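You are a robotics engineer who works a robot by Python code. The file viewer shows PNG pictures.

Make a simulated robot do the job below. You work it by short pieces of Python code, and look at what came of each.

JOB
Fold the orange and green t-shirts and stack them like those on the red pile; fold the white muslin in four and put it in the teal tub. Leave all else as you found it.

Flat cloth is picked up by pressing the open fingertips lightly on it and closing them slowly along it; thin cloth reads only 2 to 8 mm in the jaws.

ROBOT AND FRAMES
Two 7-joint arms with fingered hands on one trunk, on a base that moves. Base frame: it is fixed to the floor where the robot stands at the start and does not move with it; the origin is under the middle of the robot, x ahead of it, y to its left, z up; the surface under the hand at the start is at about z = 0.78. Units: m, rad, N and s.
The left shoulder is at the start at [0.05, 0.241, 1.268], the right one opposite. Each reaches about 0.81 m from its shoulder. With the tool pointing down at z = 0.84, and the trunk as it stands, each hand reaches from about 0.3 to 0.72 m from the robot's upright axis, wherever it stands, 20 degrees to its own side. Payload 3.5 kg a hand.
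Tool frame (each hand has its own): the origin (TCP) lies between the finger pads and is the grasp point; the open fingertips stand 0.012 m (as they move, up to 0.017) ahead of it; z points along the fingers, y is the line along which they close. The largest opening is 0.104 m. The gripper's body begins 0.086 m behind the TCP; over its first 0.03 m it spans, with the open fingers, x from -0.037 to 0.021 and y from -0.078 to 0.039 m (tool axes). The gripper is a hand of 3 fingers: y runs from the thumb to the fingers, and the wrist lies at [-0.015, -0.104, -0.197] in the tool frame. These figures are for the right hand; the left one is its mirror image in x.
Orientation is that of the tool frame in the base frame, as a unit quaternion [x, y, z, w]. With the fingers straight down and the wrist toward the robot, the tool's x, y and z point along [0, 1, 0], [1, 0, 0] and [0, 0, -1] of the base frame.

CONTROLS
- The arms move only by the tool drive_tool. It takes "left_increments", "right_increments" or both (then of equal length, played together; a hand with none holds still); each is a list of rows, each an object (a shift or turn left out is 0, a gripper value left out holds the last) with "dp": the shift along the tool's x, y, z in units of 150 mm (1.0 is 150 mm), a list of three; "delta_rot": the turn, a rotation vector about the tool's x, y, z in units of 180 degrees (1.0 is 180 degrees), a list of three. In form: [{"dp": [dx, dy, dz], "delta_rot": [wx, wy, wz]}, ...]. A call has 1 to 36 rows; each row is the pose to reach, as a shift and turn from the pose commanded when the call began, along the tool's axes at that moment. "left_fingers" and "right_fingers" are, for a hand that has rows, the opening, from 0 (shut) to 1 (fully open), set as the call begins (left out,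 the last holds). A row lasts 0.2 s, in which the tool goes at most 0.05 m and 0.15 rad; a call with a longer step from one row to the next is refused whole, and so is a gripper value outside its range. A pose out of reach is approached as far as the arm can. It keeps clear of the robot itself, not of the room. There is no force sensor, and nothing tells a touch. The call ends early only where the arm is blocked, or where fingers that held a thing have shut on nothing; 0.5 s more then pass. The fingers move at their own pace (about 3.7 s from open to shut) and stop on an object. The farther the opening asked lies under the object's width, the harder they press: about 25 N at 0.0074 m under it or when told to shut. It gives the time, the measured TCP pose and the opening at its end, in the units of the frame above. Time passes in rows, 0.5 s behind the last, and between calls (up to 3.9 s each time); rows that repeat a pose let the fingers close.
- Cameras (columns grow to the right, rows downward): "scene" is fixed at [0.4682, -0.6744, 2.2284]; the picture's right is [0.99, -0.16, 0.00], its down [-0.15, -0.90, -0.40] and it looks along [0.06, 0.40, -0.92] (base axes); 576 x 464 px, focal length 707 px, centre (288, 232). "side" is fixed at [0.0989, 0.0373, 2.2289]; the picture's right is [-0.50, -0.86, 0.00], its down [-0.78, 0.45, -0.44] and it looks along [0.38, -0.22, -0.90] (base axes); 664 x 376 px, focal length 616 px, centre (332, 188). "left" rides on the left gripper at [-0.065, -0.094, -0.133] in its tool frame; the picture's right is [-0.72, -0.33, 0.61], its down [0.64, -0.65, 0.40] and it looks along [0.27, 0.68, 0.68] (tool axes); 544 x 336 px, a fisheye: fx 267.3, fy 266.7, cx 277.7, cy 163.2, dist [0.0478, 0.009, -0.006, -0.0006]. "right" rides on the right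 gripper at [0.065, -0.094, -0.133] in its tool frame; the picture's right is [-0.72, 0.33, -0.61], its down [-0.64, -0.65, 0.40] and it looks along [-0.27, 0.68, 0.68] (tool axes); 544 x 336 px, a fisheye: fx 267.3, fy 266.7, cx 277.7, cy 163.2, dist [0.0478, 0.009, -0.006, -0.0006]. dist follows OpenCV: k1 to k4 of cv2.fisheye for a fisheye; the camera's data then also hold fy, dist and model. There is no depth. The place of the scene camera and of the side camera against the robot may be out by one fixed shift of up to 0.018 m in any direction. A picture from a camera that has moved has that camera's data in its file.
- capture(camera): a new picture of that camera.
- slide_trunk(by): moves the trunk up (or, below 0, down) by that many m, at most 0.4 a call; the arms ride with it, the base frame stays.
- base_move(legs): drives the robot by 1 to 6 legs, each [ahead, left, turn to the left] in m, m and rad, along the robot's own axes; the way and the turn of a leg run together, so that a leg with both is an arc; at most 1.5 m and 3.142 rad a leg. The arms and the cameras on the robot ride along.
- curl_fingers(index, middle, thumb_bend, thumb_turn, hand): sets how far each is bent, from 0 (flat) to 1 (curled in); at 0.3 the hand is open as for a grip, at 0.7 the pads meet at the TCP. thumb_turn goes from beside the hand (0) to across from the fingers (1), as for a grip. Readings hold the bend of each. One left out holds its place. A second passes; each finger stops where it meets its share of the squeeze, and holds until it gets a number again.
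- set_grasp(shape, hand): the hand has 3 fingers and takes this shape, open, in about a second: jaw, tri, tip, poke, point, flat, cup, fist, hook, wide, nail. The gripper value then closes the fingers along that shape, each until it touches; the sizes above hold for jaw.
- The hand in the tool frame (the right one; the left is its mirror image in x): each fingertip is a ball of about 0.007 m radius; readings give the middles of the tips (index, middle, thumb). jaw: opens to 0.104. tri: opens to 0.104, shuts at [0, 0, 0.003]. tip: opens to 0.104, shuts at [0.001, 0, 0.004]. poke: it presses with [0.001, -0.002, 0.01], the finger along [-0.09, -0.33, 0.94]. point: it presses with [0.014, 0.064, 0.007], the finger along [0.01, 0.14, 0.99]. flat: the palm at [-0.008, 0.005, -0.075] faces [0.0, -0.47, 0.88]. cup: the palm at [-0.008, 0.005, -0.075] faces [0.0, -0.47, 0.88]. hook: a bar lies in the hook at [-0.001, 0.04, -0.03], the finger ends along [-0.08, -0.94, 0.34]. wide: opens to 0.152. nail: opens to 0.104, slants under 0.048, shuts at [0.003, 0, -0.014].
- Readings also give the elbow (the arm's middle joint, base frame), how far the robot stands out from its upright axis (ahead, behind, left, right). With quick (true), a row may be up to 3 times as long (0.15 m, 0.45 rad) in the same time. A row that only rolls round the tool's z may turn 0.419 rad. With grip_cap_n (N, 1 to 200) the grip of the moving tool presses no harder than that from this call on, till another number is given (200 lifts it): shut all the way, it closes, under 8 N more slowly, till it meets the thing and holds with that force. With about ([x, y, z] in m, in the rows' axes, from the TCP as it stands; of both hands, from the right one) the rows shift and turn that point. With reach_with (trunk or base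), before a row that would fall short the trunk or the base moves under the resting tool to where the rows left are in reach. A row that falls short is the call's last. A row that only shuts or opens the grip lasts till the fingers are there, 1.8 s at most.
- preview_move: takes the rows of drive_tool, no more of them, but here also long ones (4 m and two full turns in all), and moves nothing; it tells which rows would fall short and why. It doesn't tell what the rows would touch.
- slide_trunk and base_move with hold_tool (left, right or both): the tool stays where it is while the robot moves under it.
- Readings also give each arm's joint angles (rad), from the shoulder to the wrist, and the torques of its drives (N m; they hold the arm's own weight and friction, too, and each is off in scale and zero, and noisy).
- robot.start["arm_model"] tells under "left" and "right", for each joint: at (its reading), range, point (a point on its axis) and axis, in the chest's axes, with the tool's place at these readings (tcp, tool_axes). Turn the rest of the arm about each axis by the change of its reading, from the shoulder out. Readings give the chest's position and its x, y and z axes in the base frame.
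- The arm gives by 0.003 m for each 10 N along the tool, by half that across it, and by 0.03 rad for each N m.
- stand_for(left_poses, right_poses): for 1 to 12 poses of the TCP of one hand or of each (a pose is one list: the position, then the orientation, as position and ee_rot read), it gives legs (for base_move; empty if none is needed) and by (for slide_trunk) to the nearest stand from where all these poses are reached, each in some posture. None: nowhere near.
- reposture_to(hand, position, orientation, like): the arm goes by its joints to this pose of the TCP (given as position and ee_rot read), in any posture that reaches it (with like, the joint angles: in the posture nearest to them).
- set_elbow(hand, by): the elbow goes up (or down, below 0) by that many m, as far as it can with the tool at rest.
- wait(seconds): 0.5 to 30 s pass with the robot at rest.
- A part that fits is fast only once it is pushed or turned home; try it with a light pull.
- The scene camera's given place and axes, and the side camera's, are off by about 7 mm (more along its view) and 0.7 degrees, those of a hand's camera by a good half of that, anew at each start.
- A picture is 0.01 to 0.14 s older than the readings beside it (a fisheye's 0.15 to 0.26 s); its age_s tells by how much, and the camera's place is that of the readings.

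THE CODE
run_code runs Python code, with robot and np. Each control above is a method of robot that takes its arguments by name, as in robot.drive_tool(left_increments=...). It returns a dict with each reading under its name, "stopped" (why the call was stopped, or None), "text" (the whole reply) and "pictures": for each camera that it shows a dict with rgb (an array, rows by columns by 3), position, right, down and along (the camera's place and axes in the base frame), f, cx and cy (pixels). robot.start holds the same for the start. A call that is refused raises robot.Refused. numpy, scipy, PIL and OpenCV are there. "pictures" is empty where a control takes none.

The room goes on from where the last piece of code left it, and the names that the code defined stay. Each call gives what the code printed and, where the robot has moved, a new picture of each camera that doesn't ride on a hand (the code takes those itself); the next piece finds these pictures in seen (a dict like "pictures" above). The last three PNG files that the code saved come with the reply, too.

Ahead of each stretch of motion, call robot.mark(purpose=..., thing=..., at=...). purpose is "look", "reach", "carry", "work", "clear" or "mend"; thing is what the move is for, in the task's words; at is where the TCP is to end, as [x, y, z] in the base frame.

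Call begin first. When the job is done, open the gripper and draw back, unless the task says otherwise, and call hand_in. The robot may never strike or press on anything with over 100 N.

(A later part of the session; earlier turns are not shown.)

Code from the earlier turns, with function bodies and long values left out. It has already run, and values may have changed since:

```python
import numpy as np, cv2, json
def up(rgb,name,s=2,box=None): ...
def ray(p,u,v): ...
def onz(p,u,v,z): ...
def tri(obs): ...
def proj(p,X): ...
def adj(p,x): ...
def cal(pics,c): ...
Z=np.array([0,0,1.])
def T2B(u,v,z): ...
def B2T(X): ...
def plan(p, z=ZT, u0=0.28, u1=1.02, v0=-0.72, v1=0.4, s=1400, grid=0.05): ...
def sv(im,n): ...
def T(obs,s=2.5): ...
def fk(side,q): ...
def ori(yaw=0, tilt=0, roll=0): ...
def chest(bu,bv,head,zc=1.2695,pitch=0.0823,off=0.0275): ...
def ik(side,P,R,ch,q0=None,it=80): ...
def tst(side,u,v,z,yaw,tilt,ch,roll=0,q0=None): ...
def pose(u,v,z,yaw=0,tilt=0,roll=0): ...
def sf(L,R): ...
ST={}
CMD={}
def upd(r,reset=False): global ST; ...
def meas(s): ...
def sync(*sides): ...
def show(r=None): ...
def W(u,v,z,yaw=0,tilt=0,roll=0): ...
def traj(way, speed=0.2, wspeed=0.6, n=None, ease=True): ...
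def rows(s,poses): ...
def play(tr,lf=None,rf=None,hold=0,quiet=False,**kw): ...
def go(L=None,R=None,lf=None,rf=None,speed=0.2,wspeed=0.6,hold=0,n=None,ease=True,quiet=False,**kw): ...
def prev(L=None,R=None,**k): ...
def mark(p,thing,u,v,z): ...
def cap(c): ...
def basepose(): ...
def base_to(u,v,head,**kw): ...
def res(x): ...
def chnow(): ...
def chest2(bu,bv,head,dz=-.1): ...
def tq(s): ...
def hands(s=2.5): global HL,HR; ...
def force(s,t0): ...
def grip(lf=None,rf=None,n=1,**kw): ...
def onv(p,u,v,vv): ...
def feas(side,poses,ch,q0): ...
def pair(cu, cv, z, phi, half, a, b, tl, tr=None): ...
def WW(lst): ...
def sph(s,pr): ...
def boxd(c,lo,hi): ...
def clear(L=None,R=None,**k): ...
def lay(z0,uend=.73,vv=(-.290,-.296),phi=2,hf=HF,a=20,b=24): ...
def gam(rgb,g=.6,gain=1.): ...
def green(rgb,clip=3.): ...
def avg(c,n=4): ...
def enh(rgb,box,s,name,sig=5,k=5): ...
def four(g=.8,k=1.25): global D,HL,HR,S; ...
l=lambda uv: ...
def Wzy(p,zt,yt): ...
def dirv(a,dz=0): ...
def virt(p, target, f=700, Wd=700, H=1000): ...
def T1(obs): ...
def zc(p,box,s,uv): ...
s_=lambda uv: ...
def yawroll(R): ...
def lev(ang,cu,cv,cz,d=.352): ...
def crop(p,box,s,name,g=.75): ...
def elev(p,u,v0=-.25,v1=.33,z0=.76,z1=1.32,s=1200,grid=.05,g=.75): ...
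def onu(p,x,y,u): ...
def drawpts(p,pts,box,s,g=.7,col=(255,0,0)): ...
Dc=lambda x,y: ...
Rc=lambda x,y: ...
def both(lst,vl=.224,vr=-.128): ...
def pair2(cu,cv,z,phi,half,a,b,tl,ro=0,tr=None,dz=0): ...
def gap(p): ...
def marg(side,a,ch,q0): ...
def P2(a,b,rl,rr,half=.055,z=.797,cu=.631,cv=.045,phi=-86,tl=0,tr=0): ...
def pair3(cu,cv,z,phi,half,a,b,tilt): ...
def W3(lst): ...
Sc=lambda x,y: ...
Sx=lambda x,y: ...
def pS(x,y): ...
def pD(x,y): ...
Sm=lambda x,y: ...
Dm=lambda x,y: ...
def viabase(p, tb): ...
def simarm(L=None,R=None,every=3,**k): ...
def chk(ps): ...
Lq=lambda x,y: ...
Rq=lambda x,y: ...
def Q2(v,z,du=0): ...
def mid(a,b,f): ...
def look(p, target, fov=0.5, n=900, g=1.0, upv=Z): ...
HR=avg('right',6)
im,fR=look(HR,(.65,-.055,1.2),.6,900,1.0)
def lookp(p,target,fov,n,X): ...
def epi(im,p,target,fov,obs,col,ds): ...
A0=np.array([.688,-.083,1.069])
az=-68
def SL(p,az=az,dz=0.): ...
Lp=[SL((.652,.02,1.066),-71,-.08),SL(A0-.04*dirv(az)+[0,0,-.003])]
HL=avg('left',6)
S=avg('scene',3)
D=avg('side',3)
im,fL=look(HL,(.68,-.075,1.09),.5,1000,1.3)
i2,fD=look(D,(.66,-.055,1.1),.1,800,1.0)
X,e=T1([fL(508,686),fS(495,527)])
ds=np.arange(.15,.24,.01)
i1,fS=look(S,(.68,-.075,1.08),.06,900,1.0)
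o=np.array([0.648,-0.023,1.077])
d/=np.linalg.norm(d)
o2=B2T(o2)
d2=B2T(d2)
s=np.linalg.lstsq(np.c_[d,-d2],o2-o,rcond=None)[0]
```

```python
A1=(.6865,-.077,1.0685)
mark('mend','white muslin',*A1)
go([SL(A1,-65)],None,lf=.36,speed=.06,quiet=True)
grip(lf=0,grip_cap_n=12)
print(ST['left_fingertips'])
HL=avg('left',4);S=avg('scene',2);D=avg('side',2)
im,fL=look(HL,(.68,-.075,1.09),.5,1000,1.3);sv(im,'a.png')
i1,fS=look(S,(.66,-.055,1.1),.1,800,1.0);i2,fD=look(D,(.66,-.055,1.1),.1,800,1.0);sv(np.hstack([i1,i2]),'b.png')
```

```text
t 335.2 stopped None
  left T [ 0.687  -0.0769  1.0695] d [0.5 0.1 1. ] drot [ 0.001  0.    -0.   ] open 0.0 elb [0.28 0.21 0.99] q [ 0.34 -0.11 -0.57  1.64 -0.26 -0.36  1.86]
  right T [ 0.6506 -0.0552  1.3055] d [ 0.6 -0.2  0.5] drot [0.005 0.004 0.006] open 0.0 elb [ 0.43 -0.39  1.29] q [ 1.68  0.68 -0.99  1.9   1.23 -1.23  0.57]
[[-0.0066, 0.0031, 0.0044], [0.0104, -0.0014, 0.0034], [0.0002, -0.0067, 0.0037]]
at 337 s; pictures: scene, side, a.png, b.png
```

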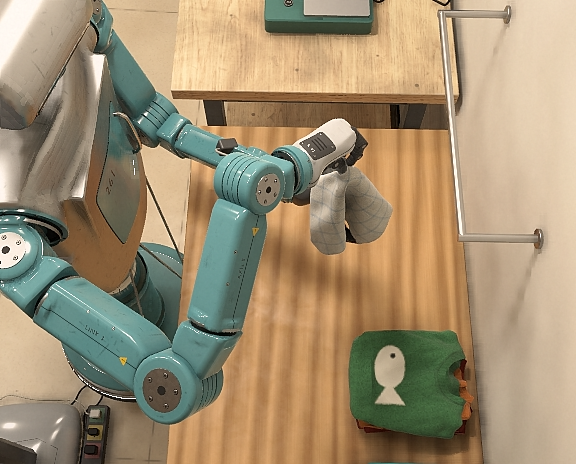

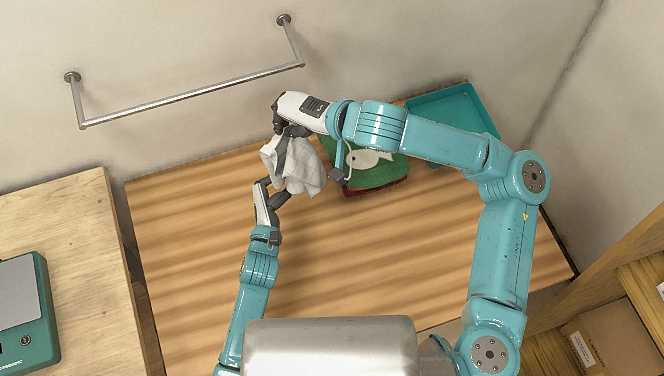

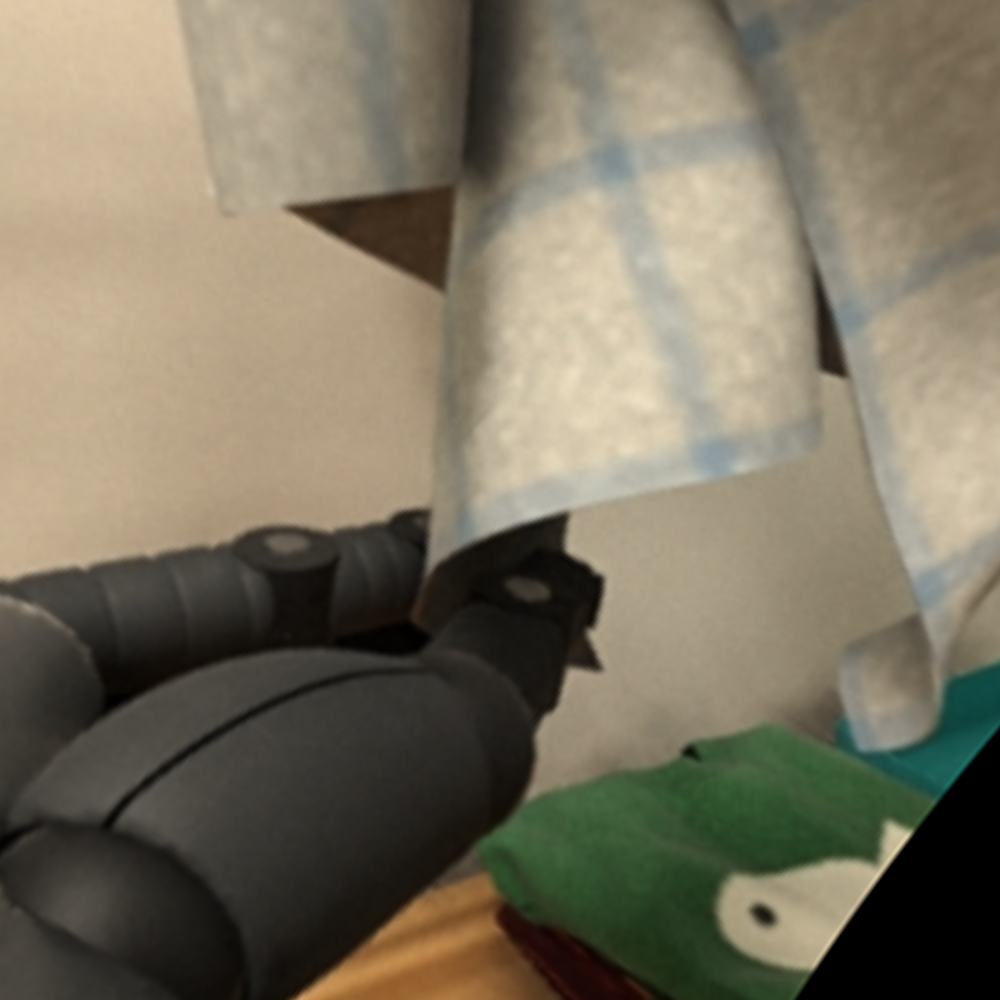

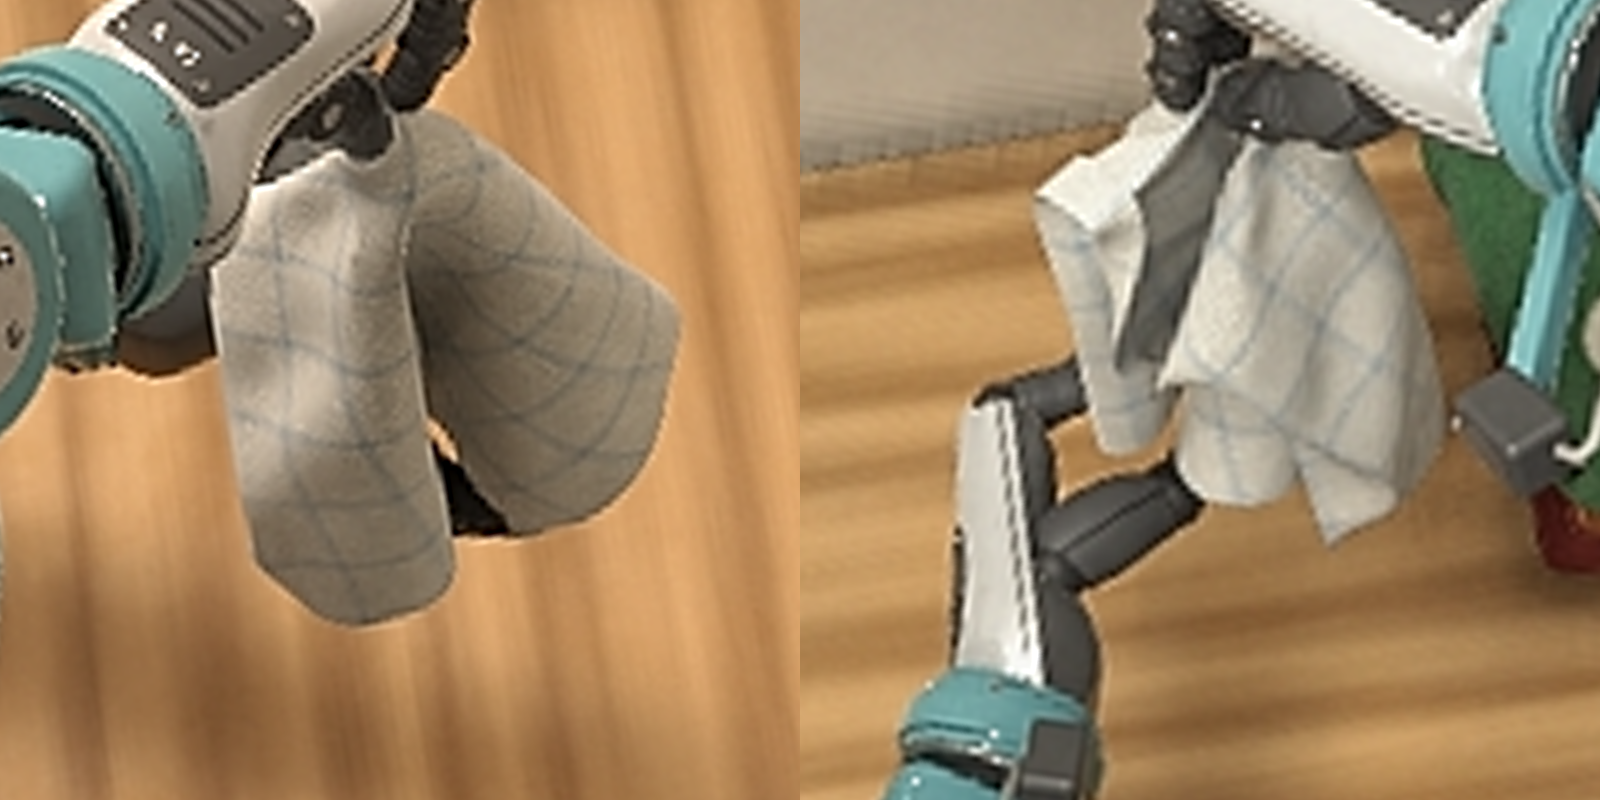

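```python
EL=W(.66,.06,1.30,-12,22)
c0=CMD['left']
Lp=[(T2B(.675,-.015,1.09),mid(c0,EL,.22)[1]),(T2B(.665,.045,1.17),mid(c0,EL,.58)[1]),(T2B(.66,.06,1.25),mid(c0,EL,.88)[1]),EL]
Rp=[W(.652,-.11,1.28,40,24),W(.652,-.155,1.225,44,26),W(.652,-.135,1.165,48,30),W(.652,-.085,1.135,50,34)]
tr=traj({'left':Lp,'right':Rp},speed=.14,wspeed=.55)
print([round(float(np.linalg.norm(a[0]-b[0])),3) for a,b in zip(tr['left'],tr['right'])])
simarm(Lp,Rp,every=4,speed=.14,wspeed=.55);clear(Lp,Rp);prev(Lp,Rp)
```

```text
[0.234, 0.223, 0.217, 0.212, 0.209, 0.208, 0.208, 0.209, 0.208, 0.206, 0.205, 0.207, 0.211, 0.215, 0.216, 0.22]
left 0.0 [ 0.5   0.23 -0.68  1.95  0.   -0.76  1.66] elb [0.33 0.31 1.01] wr [0.5  0.13 1.12]
left 0.0 [ 0.83  0.42 -0.72  2.13  0.3  -1.2   1.41] elb [0.39 0.36 1.08] wr [0.5  0.16 1.24]
left 0.0 [ 1.33  0.48 -0.92  2.09  0.6  -1.51  1.26] elb [0.45 0.38 1.2 ] wr [0.5  0.15 1.35]
left 0.0 [ 1.89  0.46 -1.25  1.89  0.95 -1.53  1.16] elb [0.46 0.37 1.34] wr [0.5  0.11 1.44]
right 0.0 [ 1.6   0.88 -0.99  1.95  1.36 -1.09  0.39] elb [ 0.39 -0.44  1.27] wr [ 0.53 -0.24  1.41]
right 0.0 [ 1.45  1.04 -0.96  1.98  1.46 -0.93  0.19] elb [ 0.36 -0.47  1.25] wr [ 0.53 -0.29  1.37]
right 0.0 [ 1.27  1.07 -0.96  2.01  1.44 -0.74  0.08] elb [ 0.34 -0.48  1.22] wr [ 0.54 -0.29  1.31]
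right 0.0 [ 1.11  0.95 -0.99  2.03  1.18 -0.58  0.16] elb [ 0.36 -0.45  1.18] wr [ 0.54 -0.25  1.24]
15 {}
15 rows: every row is in reach
left fingertips at the last pose, as now bent (base frame): [[0.661, -0.067, 1.299], [0.664, -0.051, 1.298], [0.655, -0.058, 1.295]]
right fingertips at the last pose, as now bent (base frame): [[0.626, -0.192, 1.134], [0.638, -0.206, 1.134], [0.624, -0.205, 1.128]]
at 341 s; pictures: scene, side
```

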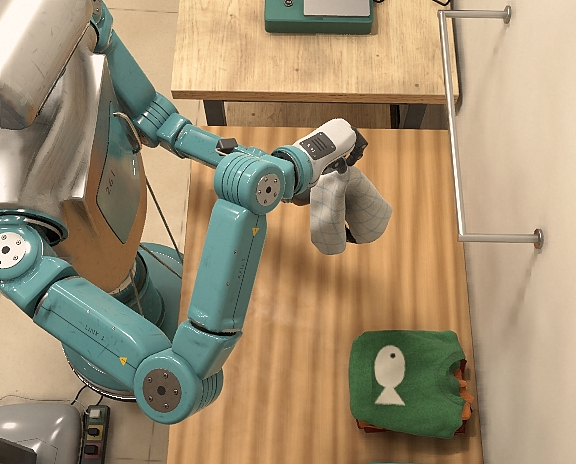

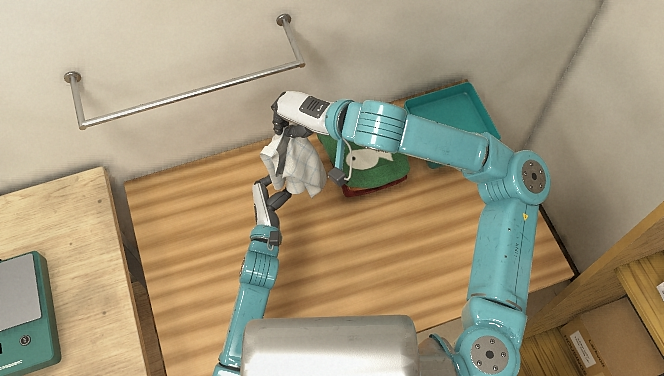

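```python
mark('mend','white muslin',.66,.06,1.30)
go(Lp,Rp,speed=.14,wspeed=.55)
print(ST['left_fingertips'],ST['right_fingertips'])
def views(tg,fL_=.6,fS_=.16,gL=1.0,n=2):
    global HL,HR,S,D,fL,fR,fS,fD
    HL=avg('left',n+2);HR=avg('right',n+2);S=avg('scene',n);D=avg('side',n)
    a,fL=look(HL,tg,fL_,800,gL);b,fR=look(HR,tg,fL_,800,gL);sv(np.hstack([a,b]),'a.png')
    i1,fS=look(S,tg,fS_,800,1.0);i2,fD=look(D,tg,fS_,800,1.0);sv(np.hstack([i1,i2]),'b.png')
views((.655,0,1.15))
```

```text
t 345.1 stopped None
  left T [0.6596 0.0597 1.3011] d [-0.4 -0.3  1.1] drot [-0.006  0.004 -0.004] open 0.0 elb [0.48 0.33 1.28] q [ 1.62  0.32 -0.91  1.89  0.73 -1.76  0.96]
  right T [ 0.6528 -0.0857  1.1354] d [ 0.8 -0.7  0.4] drot [ 0.004 -0.     0.005] open 0.0 elb [ 0.36 -0.45  1.18] q [ 1.1   0.94 -0.98  2.03  1.18 -0.59  0.17]
[[-0.0066, 0.0031, 0.0044], [0.0105, -0.0013, 0.0038], [0.0002, -0.0067, 0.0037]] [[0.0081, 0.0035, 0.0044], [-0.0109, 0.0038, 0.0041], [-0.001, -0.0088, 0.0042]]
at 347 s; pictures: scene, side, a.png, b.png
```

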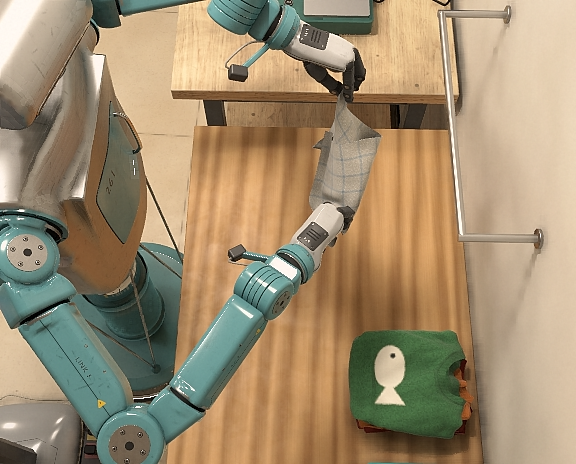

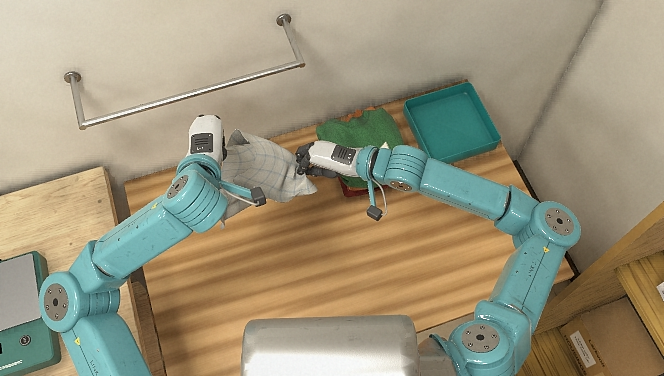

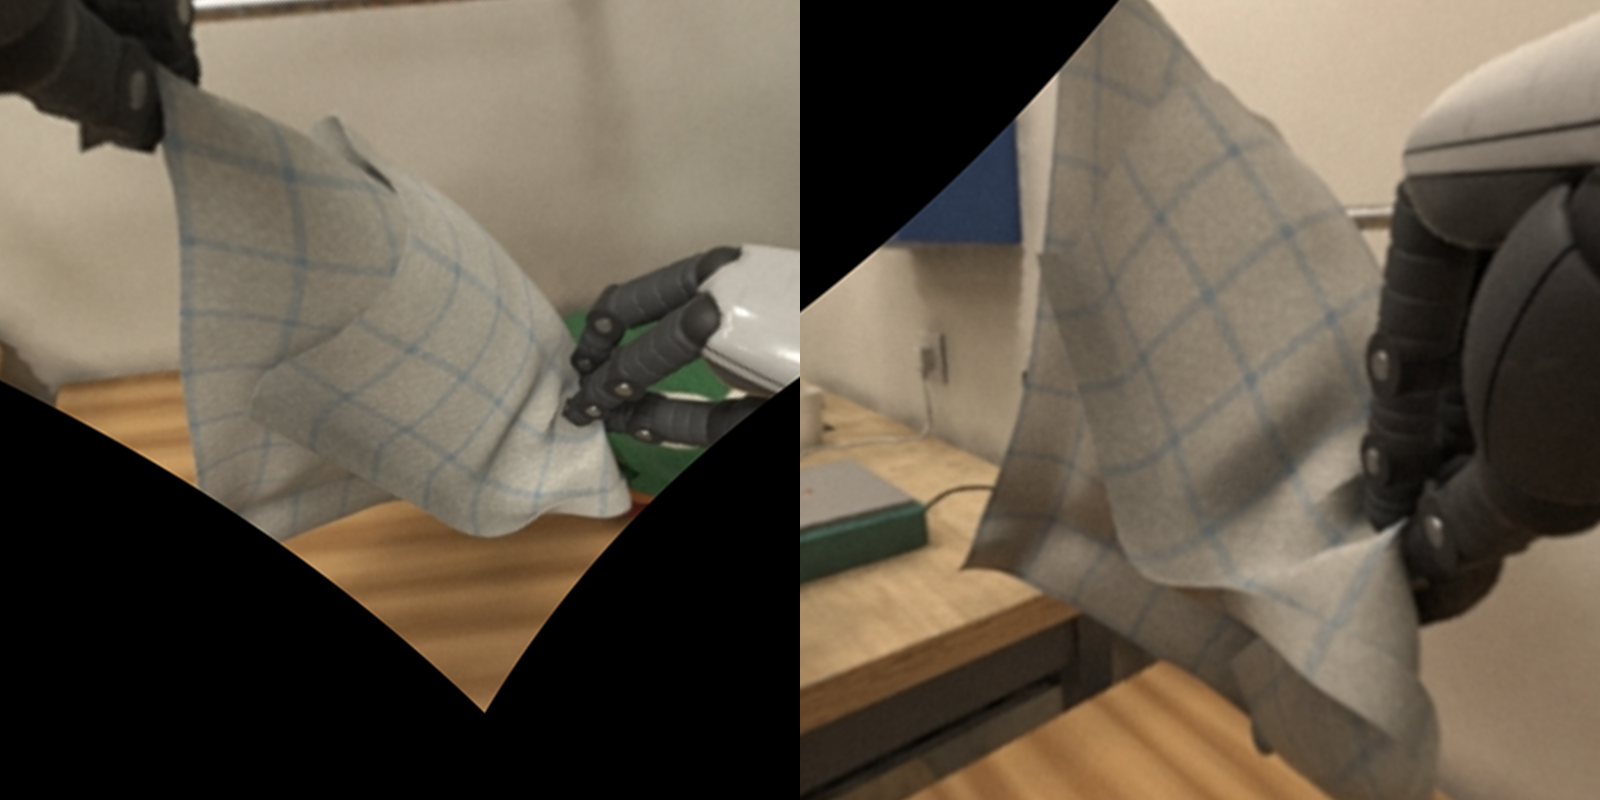

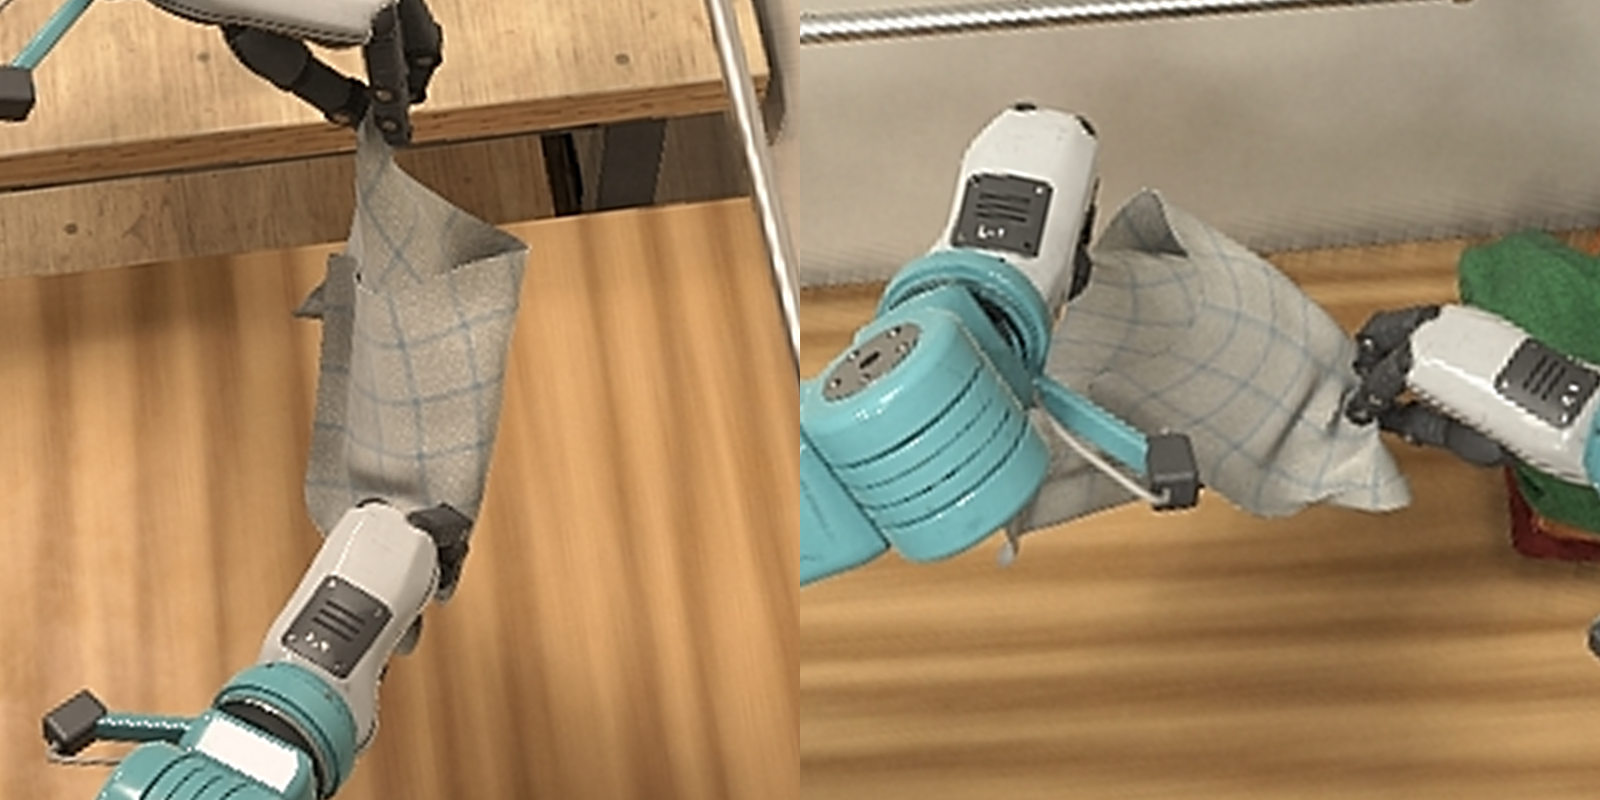

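```python
def SR(p,az,dz=0.): return Wzy(p,dirv(az,dz),dirv(az-90))
c0=CMD['right'];ER=SR((.64,-.125,1.04),72,-.2)
Rp=[(T2B(.645,-.125,1.11),mid(c0,ER,.4)[1]),ER]
simarm(None,Rp,every=3);clear(None,Rp);prev(None,Rp)
mark('mend','white muslin',.64,-.125,1.04)
go(None,[(c0[0]+T2B(0,-.004,.001),c0[1])],rf=.5,n=5,ease=False,quiet=True)
go(None,Rp,rf=.5,speed=.14,wspeed=.55)
views((.655,.04,1.08),.65,.17)
```

```text
right 0.0 [ 0.96  1.03 -0.92  2.03  1.27 -0.45  0.3 ] elb [ 0.33 -0.47  1.17] wr [ 0.53 -0.28  1.21]
right 0.0 [ 0.78  1.07 -0.84  2.02  1.22 -0.31  0.6 ] elb [ 0.3  -0.48  1.16] wr [ 0.52 -0.3   1.17]
right 0.0 [ 0.52  0.98 -0.64  2.02  1.01 -0.29  0.98] elb [ 0.28 -0.46  1.11] wr [ 0.5  -0.3   1.13]
right 0.0 [ 0.27  0.8  -0.44  2.01  0.89 -0.32  1.22] elb [ 0.25 -0.43  1.06] wr [ 0.49 -0.29  1.09]
right 0.0 [ 0.18  0.7  -0.36  1.99  0.86 -0.35  1.29] elb [ 0.23 -0.41  1.03] wr [ 0.48 -0.28  1.06]
14 {}
14 rows: every row is in reach
right fingertips at the last pose, as now bent (base frame): [[0.613, -0.236, 1.048], [0.611, -0.239, 1.029], [0.602, -0.231, 1.039]]
t 356.8 stopped None
  left T [0.6596 0.0599 1.3012] d [-0.4 -0.1  1.2] drot [-0.005  0.002 -0.004] open 0.0 elb [0.48 0.33 1.28] q [ 1.62  0.32 -0.91  1.89  0.73 -1.76  0.96]
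  right T [ 0.6394 -0.126   1.0398] d [-0.6 -1.  -0.2] drot [-0.003 -0.002  0.009] open 0.0504 elb [ 0.23 -0.41  1.03] q [ 0.18  0.7  -0.36  2.    0.84 -0.35  1.32]
at 359 s; pictures: scene, side, a.png, b.png
```

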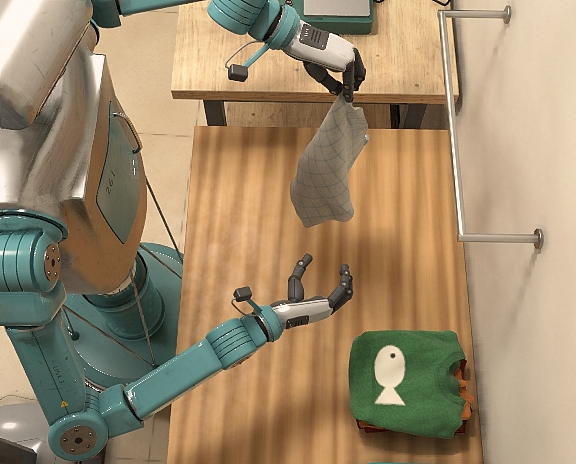

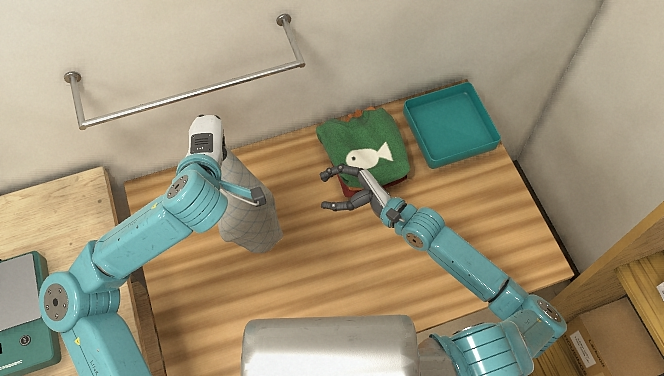

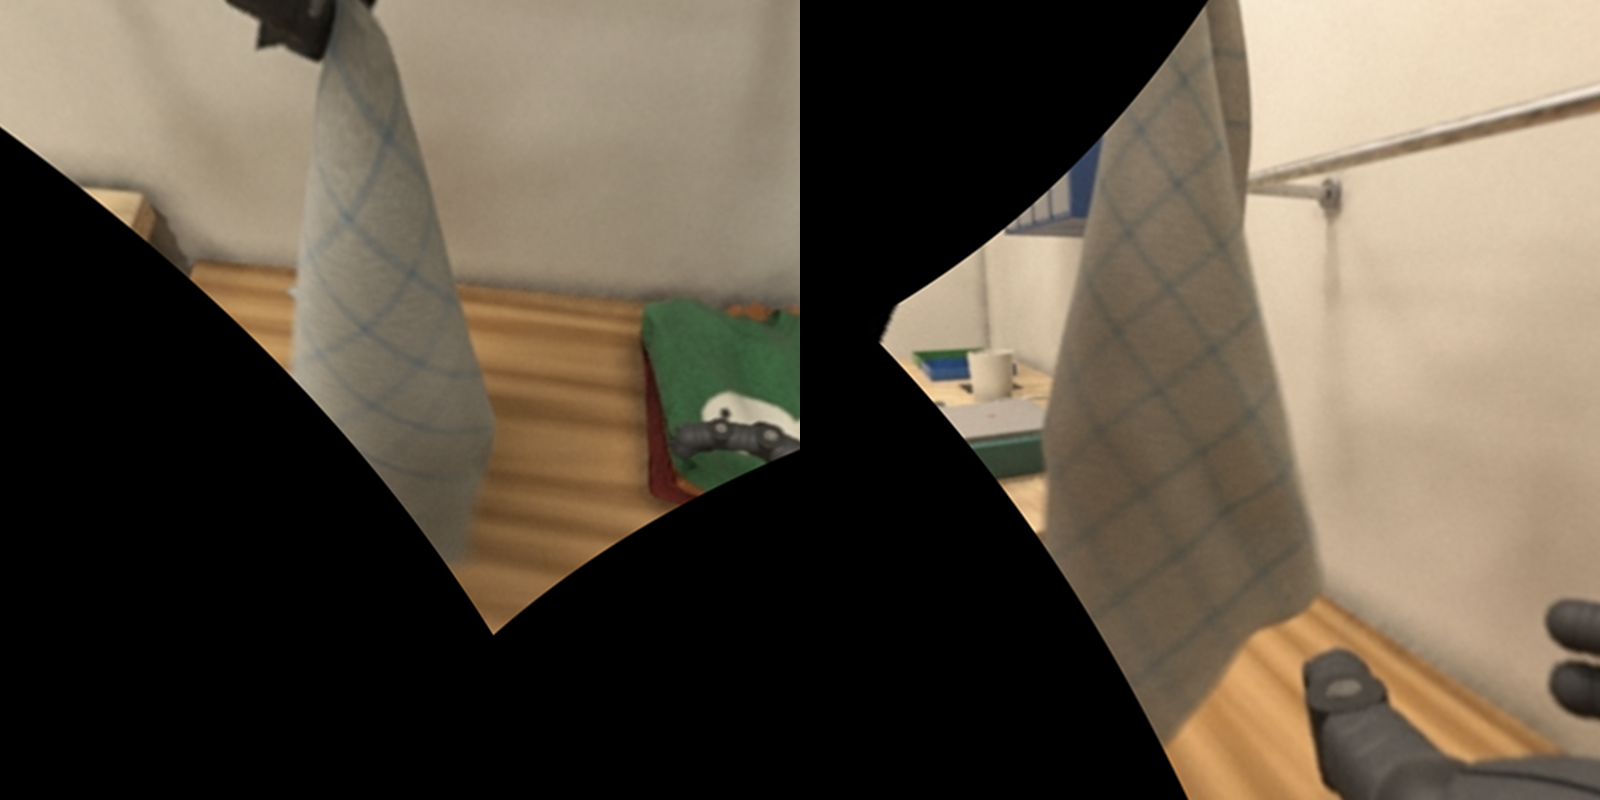

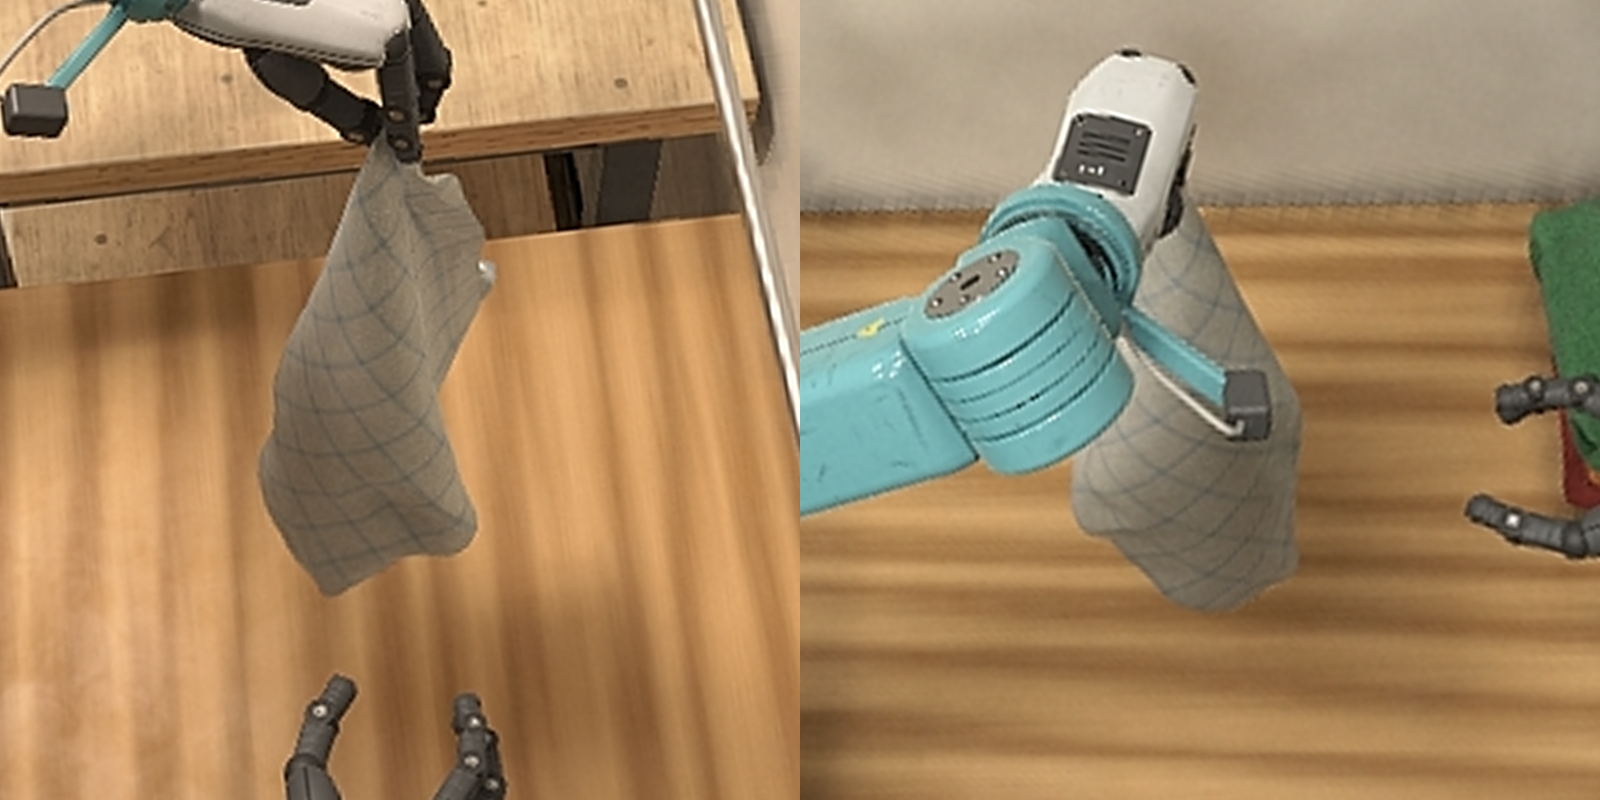

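```python
S=avg('scene',8);HR=avg('right',6);HL=avg('left',6);D=avg('side',3)
tg=(.675,.07,1.12)
i1,fS=look(S,tg,.11,1100,1.0);sv(i1,'a.png')
b,fR=look(HR,tg,.65,1100,.9);sv(b,'b.png')
up(gam(HL['rgb'],1,1),'c.png',2.5)
```

```text
at 360 s; pictures: a.png, b.png, c.png
```

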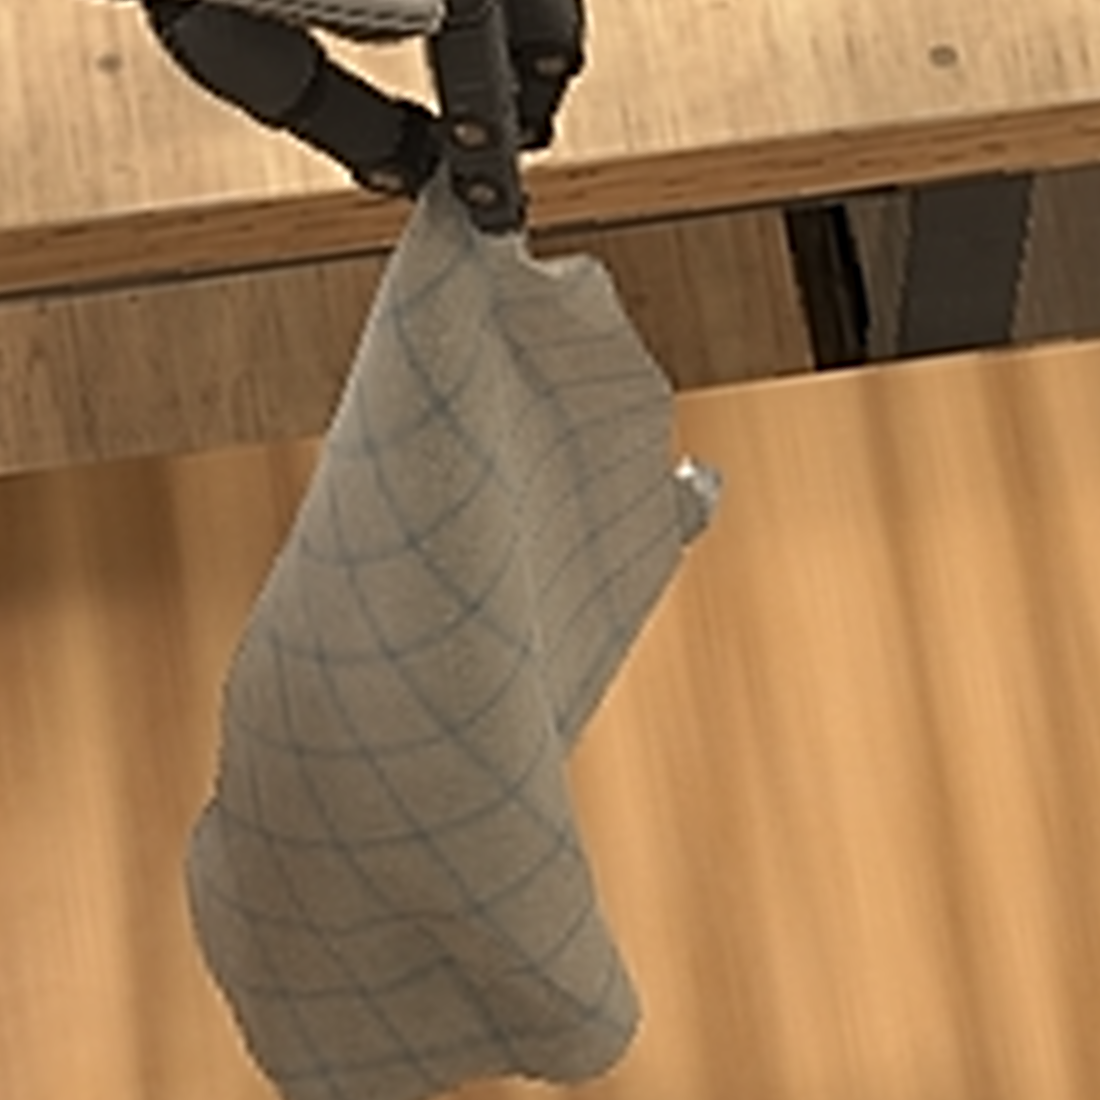

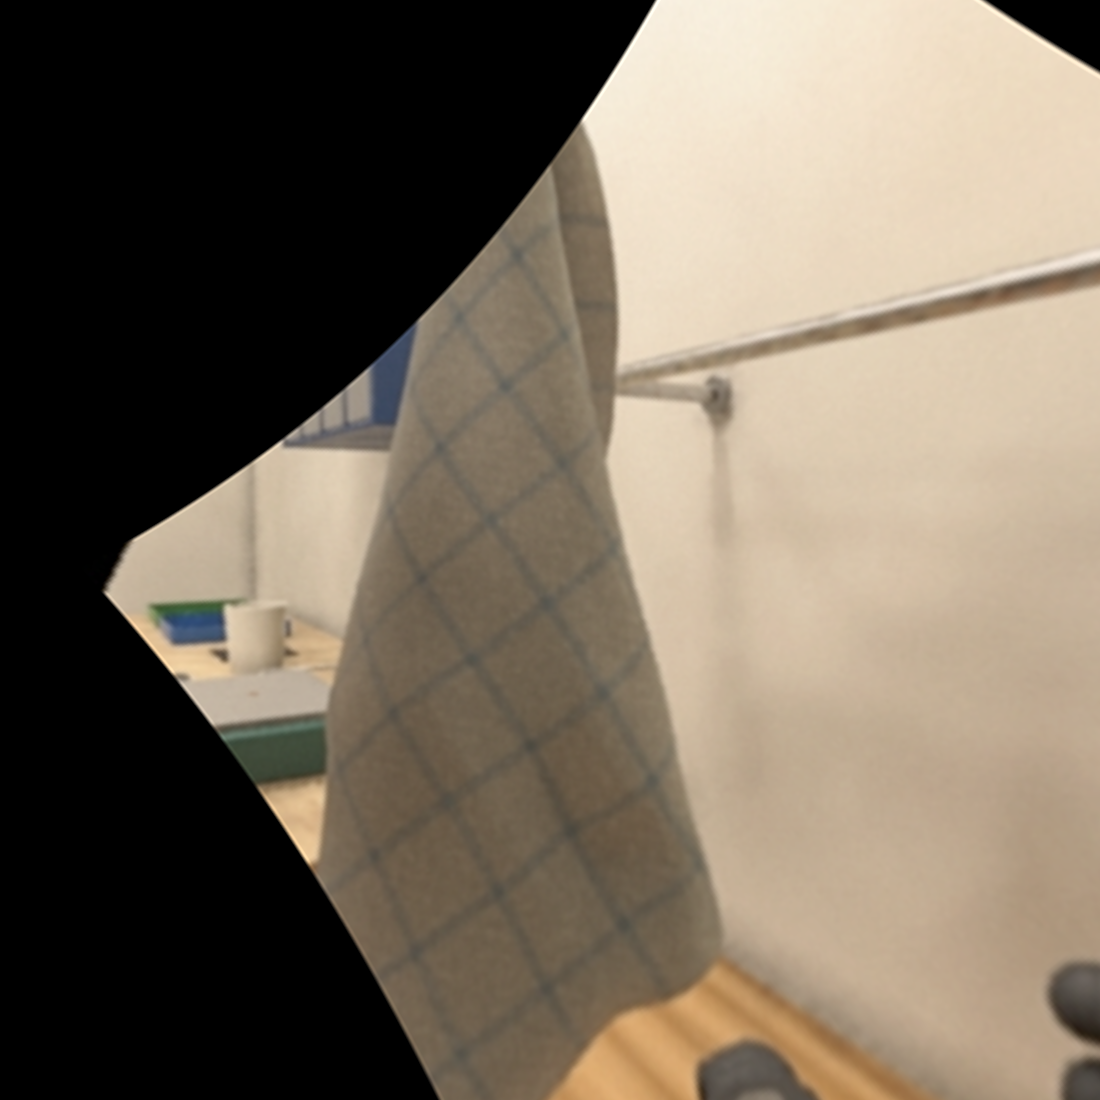

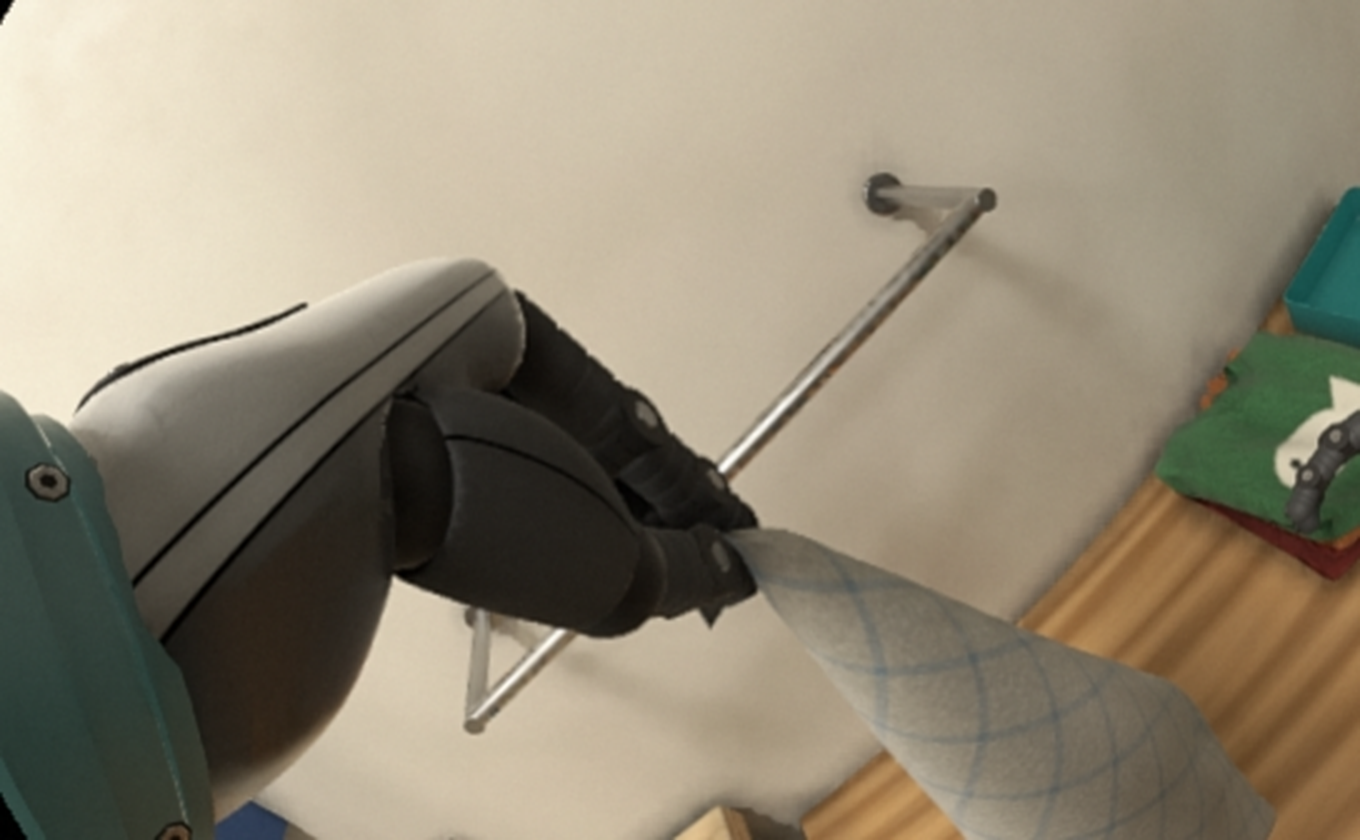

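```python
o,d=ray(*fS(705,485))
for z in(1.02,1.035,1.05):print(B2T(o+d*(z-o[2])/d[2]).round(3))
o,d=ray(*fS(610,1060))
for z in(.97,.99):print(B2T(o+d*(z-o[2])/d[2]).round(3))
Lp=[W(.645,.06,1.305,-50,12),W(.62,.06,1.31,-95,0),W(.60,.06,1.31,-140,-12)]
c0=CMD['right'];ER=SR((.655,-.125,1.04),110,-.05)
Rp=[mid(c0,ER,1/3),mid(c0,ER,2/3),ER]
simarm(Lp,Rp,every=4);clear(Lp,Rp);prev(Lp,Rp)
```

```text
[0.73  0.143 1.02 ]
[0.728 0.134 1.035]
[0.726 0.125 1.05 ]
[ 0.681 -0.006  0.97 ]
[ 0.679 -0.015  0.99 ]
left 0.0 [ 1.81  0.53 -1.11  1.78  1.24 -1.34  0.66] elb [0.45 0.39 1.33] wr [0.53 0.16 1.46]
left 0.0 [ 1.83  0.49 -1.09  1.52  1.67 -1.33  0.05] elb [0.45 0.38 1.33] wr [0.58 0.18 1.48]
left 0.0 [ 1.88  0.35 -1.09  1.21  1.93 -1.55 -0.48] elb [0.47 0.34 1.35] wr [0.63 0.17 1.5 ]
left 0.0001 [ 1.97  0.19 -1.19  0.92  2.09 -1.8  -0.95] elb [0.47 0.29 1.37] wr [0.65 0.14 1.51]
left 0.0044 [ 2.07  0.04 -1.36  0.72  2.2  -1.99 -1.41] elb [0.46 0.24 1.4 ] wr [0.66 0.09 1.52]
left 0.0098 [ 2.09  0.03 -1.41  0.71  2.23 -1.99 -1.48] elb [0.46 0.24 1.4 ] wr [0.66 0.09 1.52]
right 0.0 [ 0.64  1.02 -1.    1.87  1.36  0.05  1.13] elb [ 0.29 -0.47  1.13] wr [ 0.5  -0.3   1.06]
right 0.0 [ 1.14  1.05 -1.62  1.72  0.87  0.34  1.82] elb [ 0.34 -0.47  1.18] wr [ 0.53 -0.32  1.05]
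right 0.0 [ 1.25  0.99 -1.76  1.57  0.61  0.52  2.12] elb [ 0.36 -0.46  1.19] wr [ 0.56 -0.33  1.05]
right 0.0 [ 1.3   0.91 -1.81  1.4   0.46  0.71  2.31] elb [ 0.38 -0.44  1.19] wr [ 0.59 -0.34  1.04]
right 0.0 [ 1.3   0.81 -1.82  1.21  0.36  0.92  2.43] elb [ 0.4  -0.42  1.18] wr [ 0.62 -0.35  1.04]
right 0.0 [ 1.3   0.8  -1.82  1.18  0.35  0.95  2.44] elb [ 0.4  -0.42  1.18] wr [ 0.62 -0.35  1.03]
21 {}
21 rows: every row is in reach
left fingertips at the last pose, as now bent (base frame): [[0.596, -0.045, 1.307], [0.609, -0.057, 1.308], [0.607, -0.045, 1.309]]
right fingertips at the last pose, as now bent (base frame): [[0.654, -0.232, 1.046], [0.654, -0.232, 1.029], [0.588, -0.244, 1.041]]
at 360 s; pictures: scene, side
```

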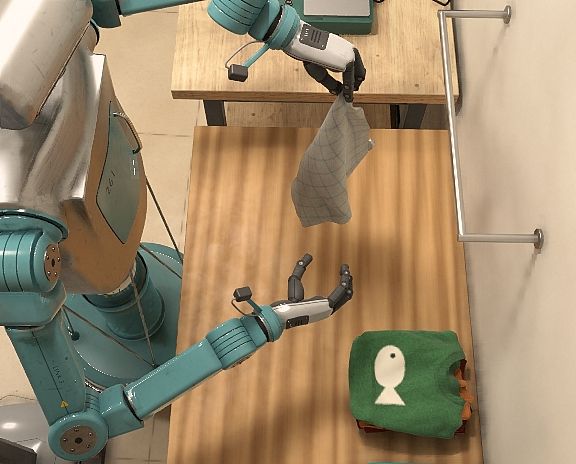

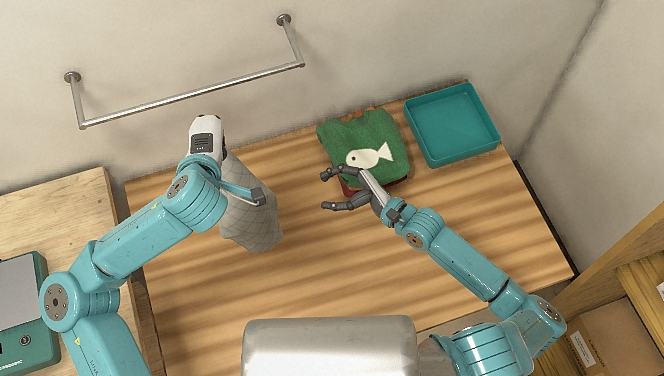

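```python
for (u,v,z,yaw,tl) in [(.57,.04,1.25,-135,5),(.55,.04,1.25,-135,12),(.55,.0,1.25,-135,12),(.55,.08,1.25,-135,12),(.53,.04,1.24,-135,18)]:
    Lp=[W(.63,.06,1.29,-50,18),W(.59,(v+.06)/2,1.27,-95,(18+tl)/2),W(u,v,z,yaw,tl)]
    print(u,v,z,yaw,tl);simarm(Lp,None,every=30)
```

```text
0.57 0.04 1.25 -135 5
left 0.0001 [ 1.79  0.19 -1.16  1.05  2.23 -1.84 -1.21] elb [0.48 0.29 1.32] wr [0.67 0.12 1.44]
0.55 0.04 1.25 -135 12
left 0.0001 [ 1.69  0.23 -1.06  1.15  2.27 -1.82 -1.13] elb [0.48 0.3  1.29] wr [0.66 0.13 1.42]
0.55 0.0 1.25 -135 12
left 0.0001 [ 1.71  0.12 -1.06  1.06  2.23 -1.79 -1.13] elb [0.49 0.27 1.3 ] wr [0.66 0.09 1.42]
0.55 0.08 1.25 -135 12
left 0.0001 [ 1.69  0.34 -1.07  1.21  2.31 -1.85 -1.15] elb [0.48 0.34 1.29] wr [0.66 0.17 1.42]
0.53 0.04 1.24 -135 18
left 0.0 [ 1.58  0.27 -0.97  1.27  2.28 -1.77 -1.07] elb [0.48 0.32 1.26] wr [0.65 0.14 1.4 ]
at 360 s; pictures: none, as the robot has not moved
```

```python
Lp=[W(.63,.06,1.29,-50,19),W(.59,.055,1.27,-93,16),W(.55,.05,1.25,-135,13)]
c0=CMD['right'];ER=SR((.615,-.14,.998),112,-.08)
Rp=[mid(c0,ER,1/3),mid(c0,ER,2/3),ER]
simarm(None,Rp,every=6);clear(Lp,Rp);prev(Lp,Rp)
mark('mend','white muslin',.55,.05,1.25)
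go(Lp,Rp,speed=.14,wspeed=.55)
views((.56,.02,1.03),.65,.15,n=4)
```

```text
right 0.0 [ 1.23  0.89 -1.83  1.3   0.37  0.9   2.3 ] elb [ 0.37 -0.44  1.17] wr [ 0.58 -0.36  1.  ]
right 0.0 [ 1.21  0.85 -1.82  1.21  0.31  0.99  2.35] elb [ 0.38 -0.43  1.17] wr [ 0.59 -0.36  1.  ]
19 {}
19 rows: every row is in reach
left fingertips at the last pose, as now bent (base frame): [[0.543, -0.048, 1.248], [0.557, -0.059, 1.247], [0.555, -0.047, 1.246]]
right fingertips at the last pose, as now bent (base frame): [[0.611, -0.238, 1.004], [0.611, -0.239, 0.987], [0.546, -0.252, 0.999]]
t 364.5 stopped None
  left T [0.5503 0.0499 1.2512] d [ 0.3 -0.1  1.2] drot [ 0.002  0.003 -0.003] open 0.0 elb [0.48 0.3  1.27] q [ 1.62  0.22 -0.9   1.17  2.17 -1.89 -1.08]
  right T [ 0.6151 -0.1407  0.9987] d [ 0.1 -0.7  0.7] drot [-0.003  0.002  0.002] open 0.0504 elb [ 0.39 -0.43  1.18] q [ 1.29  0.83 -1.97  1.22  0.44  1.01  2.28]
at 367 s; pictures: scene, side, a.png, b.png
```

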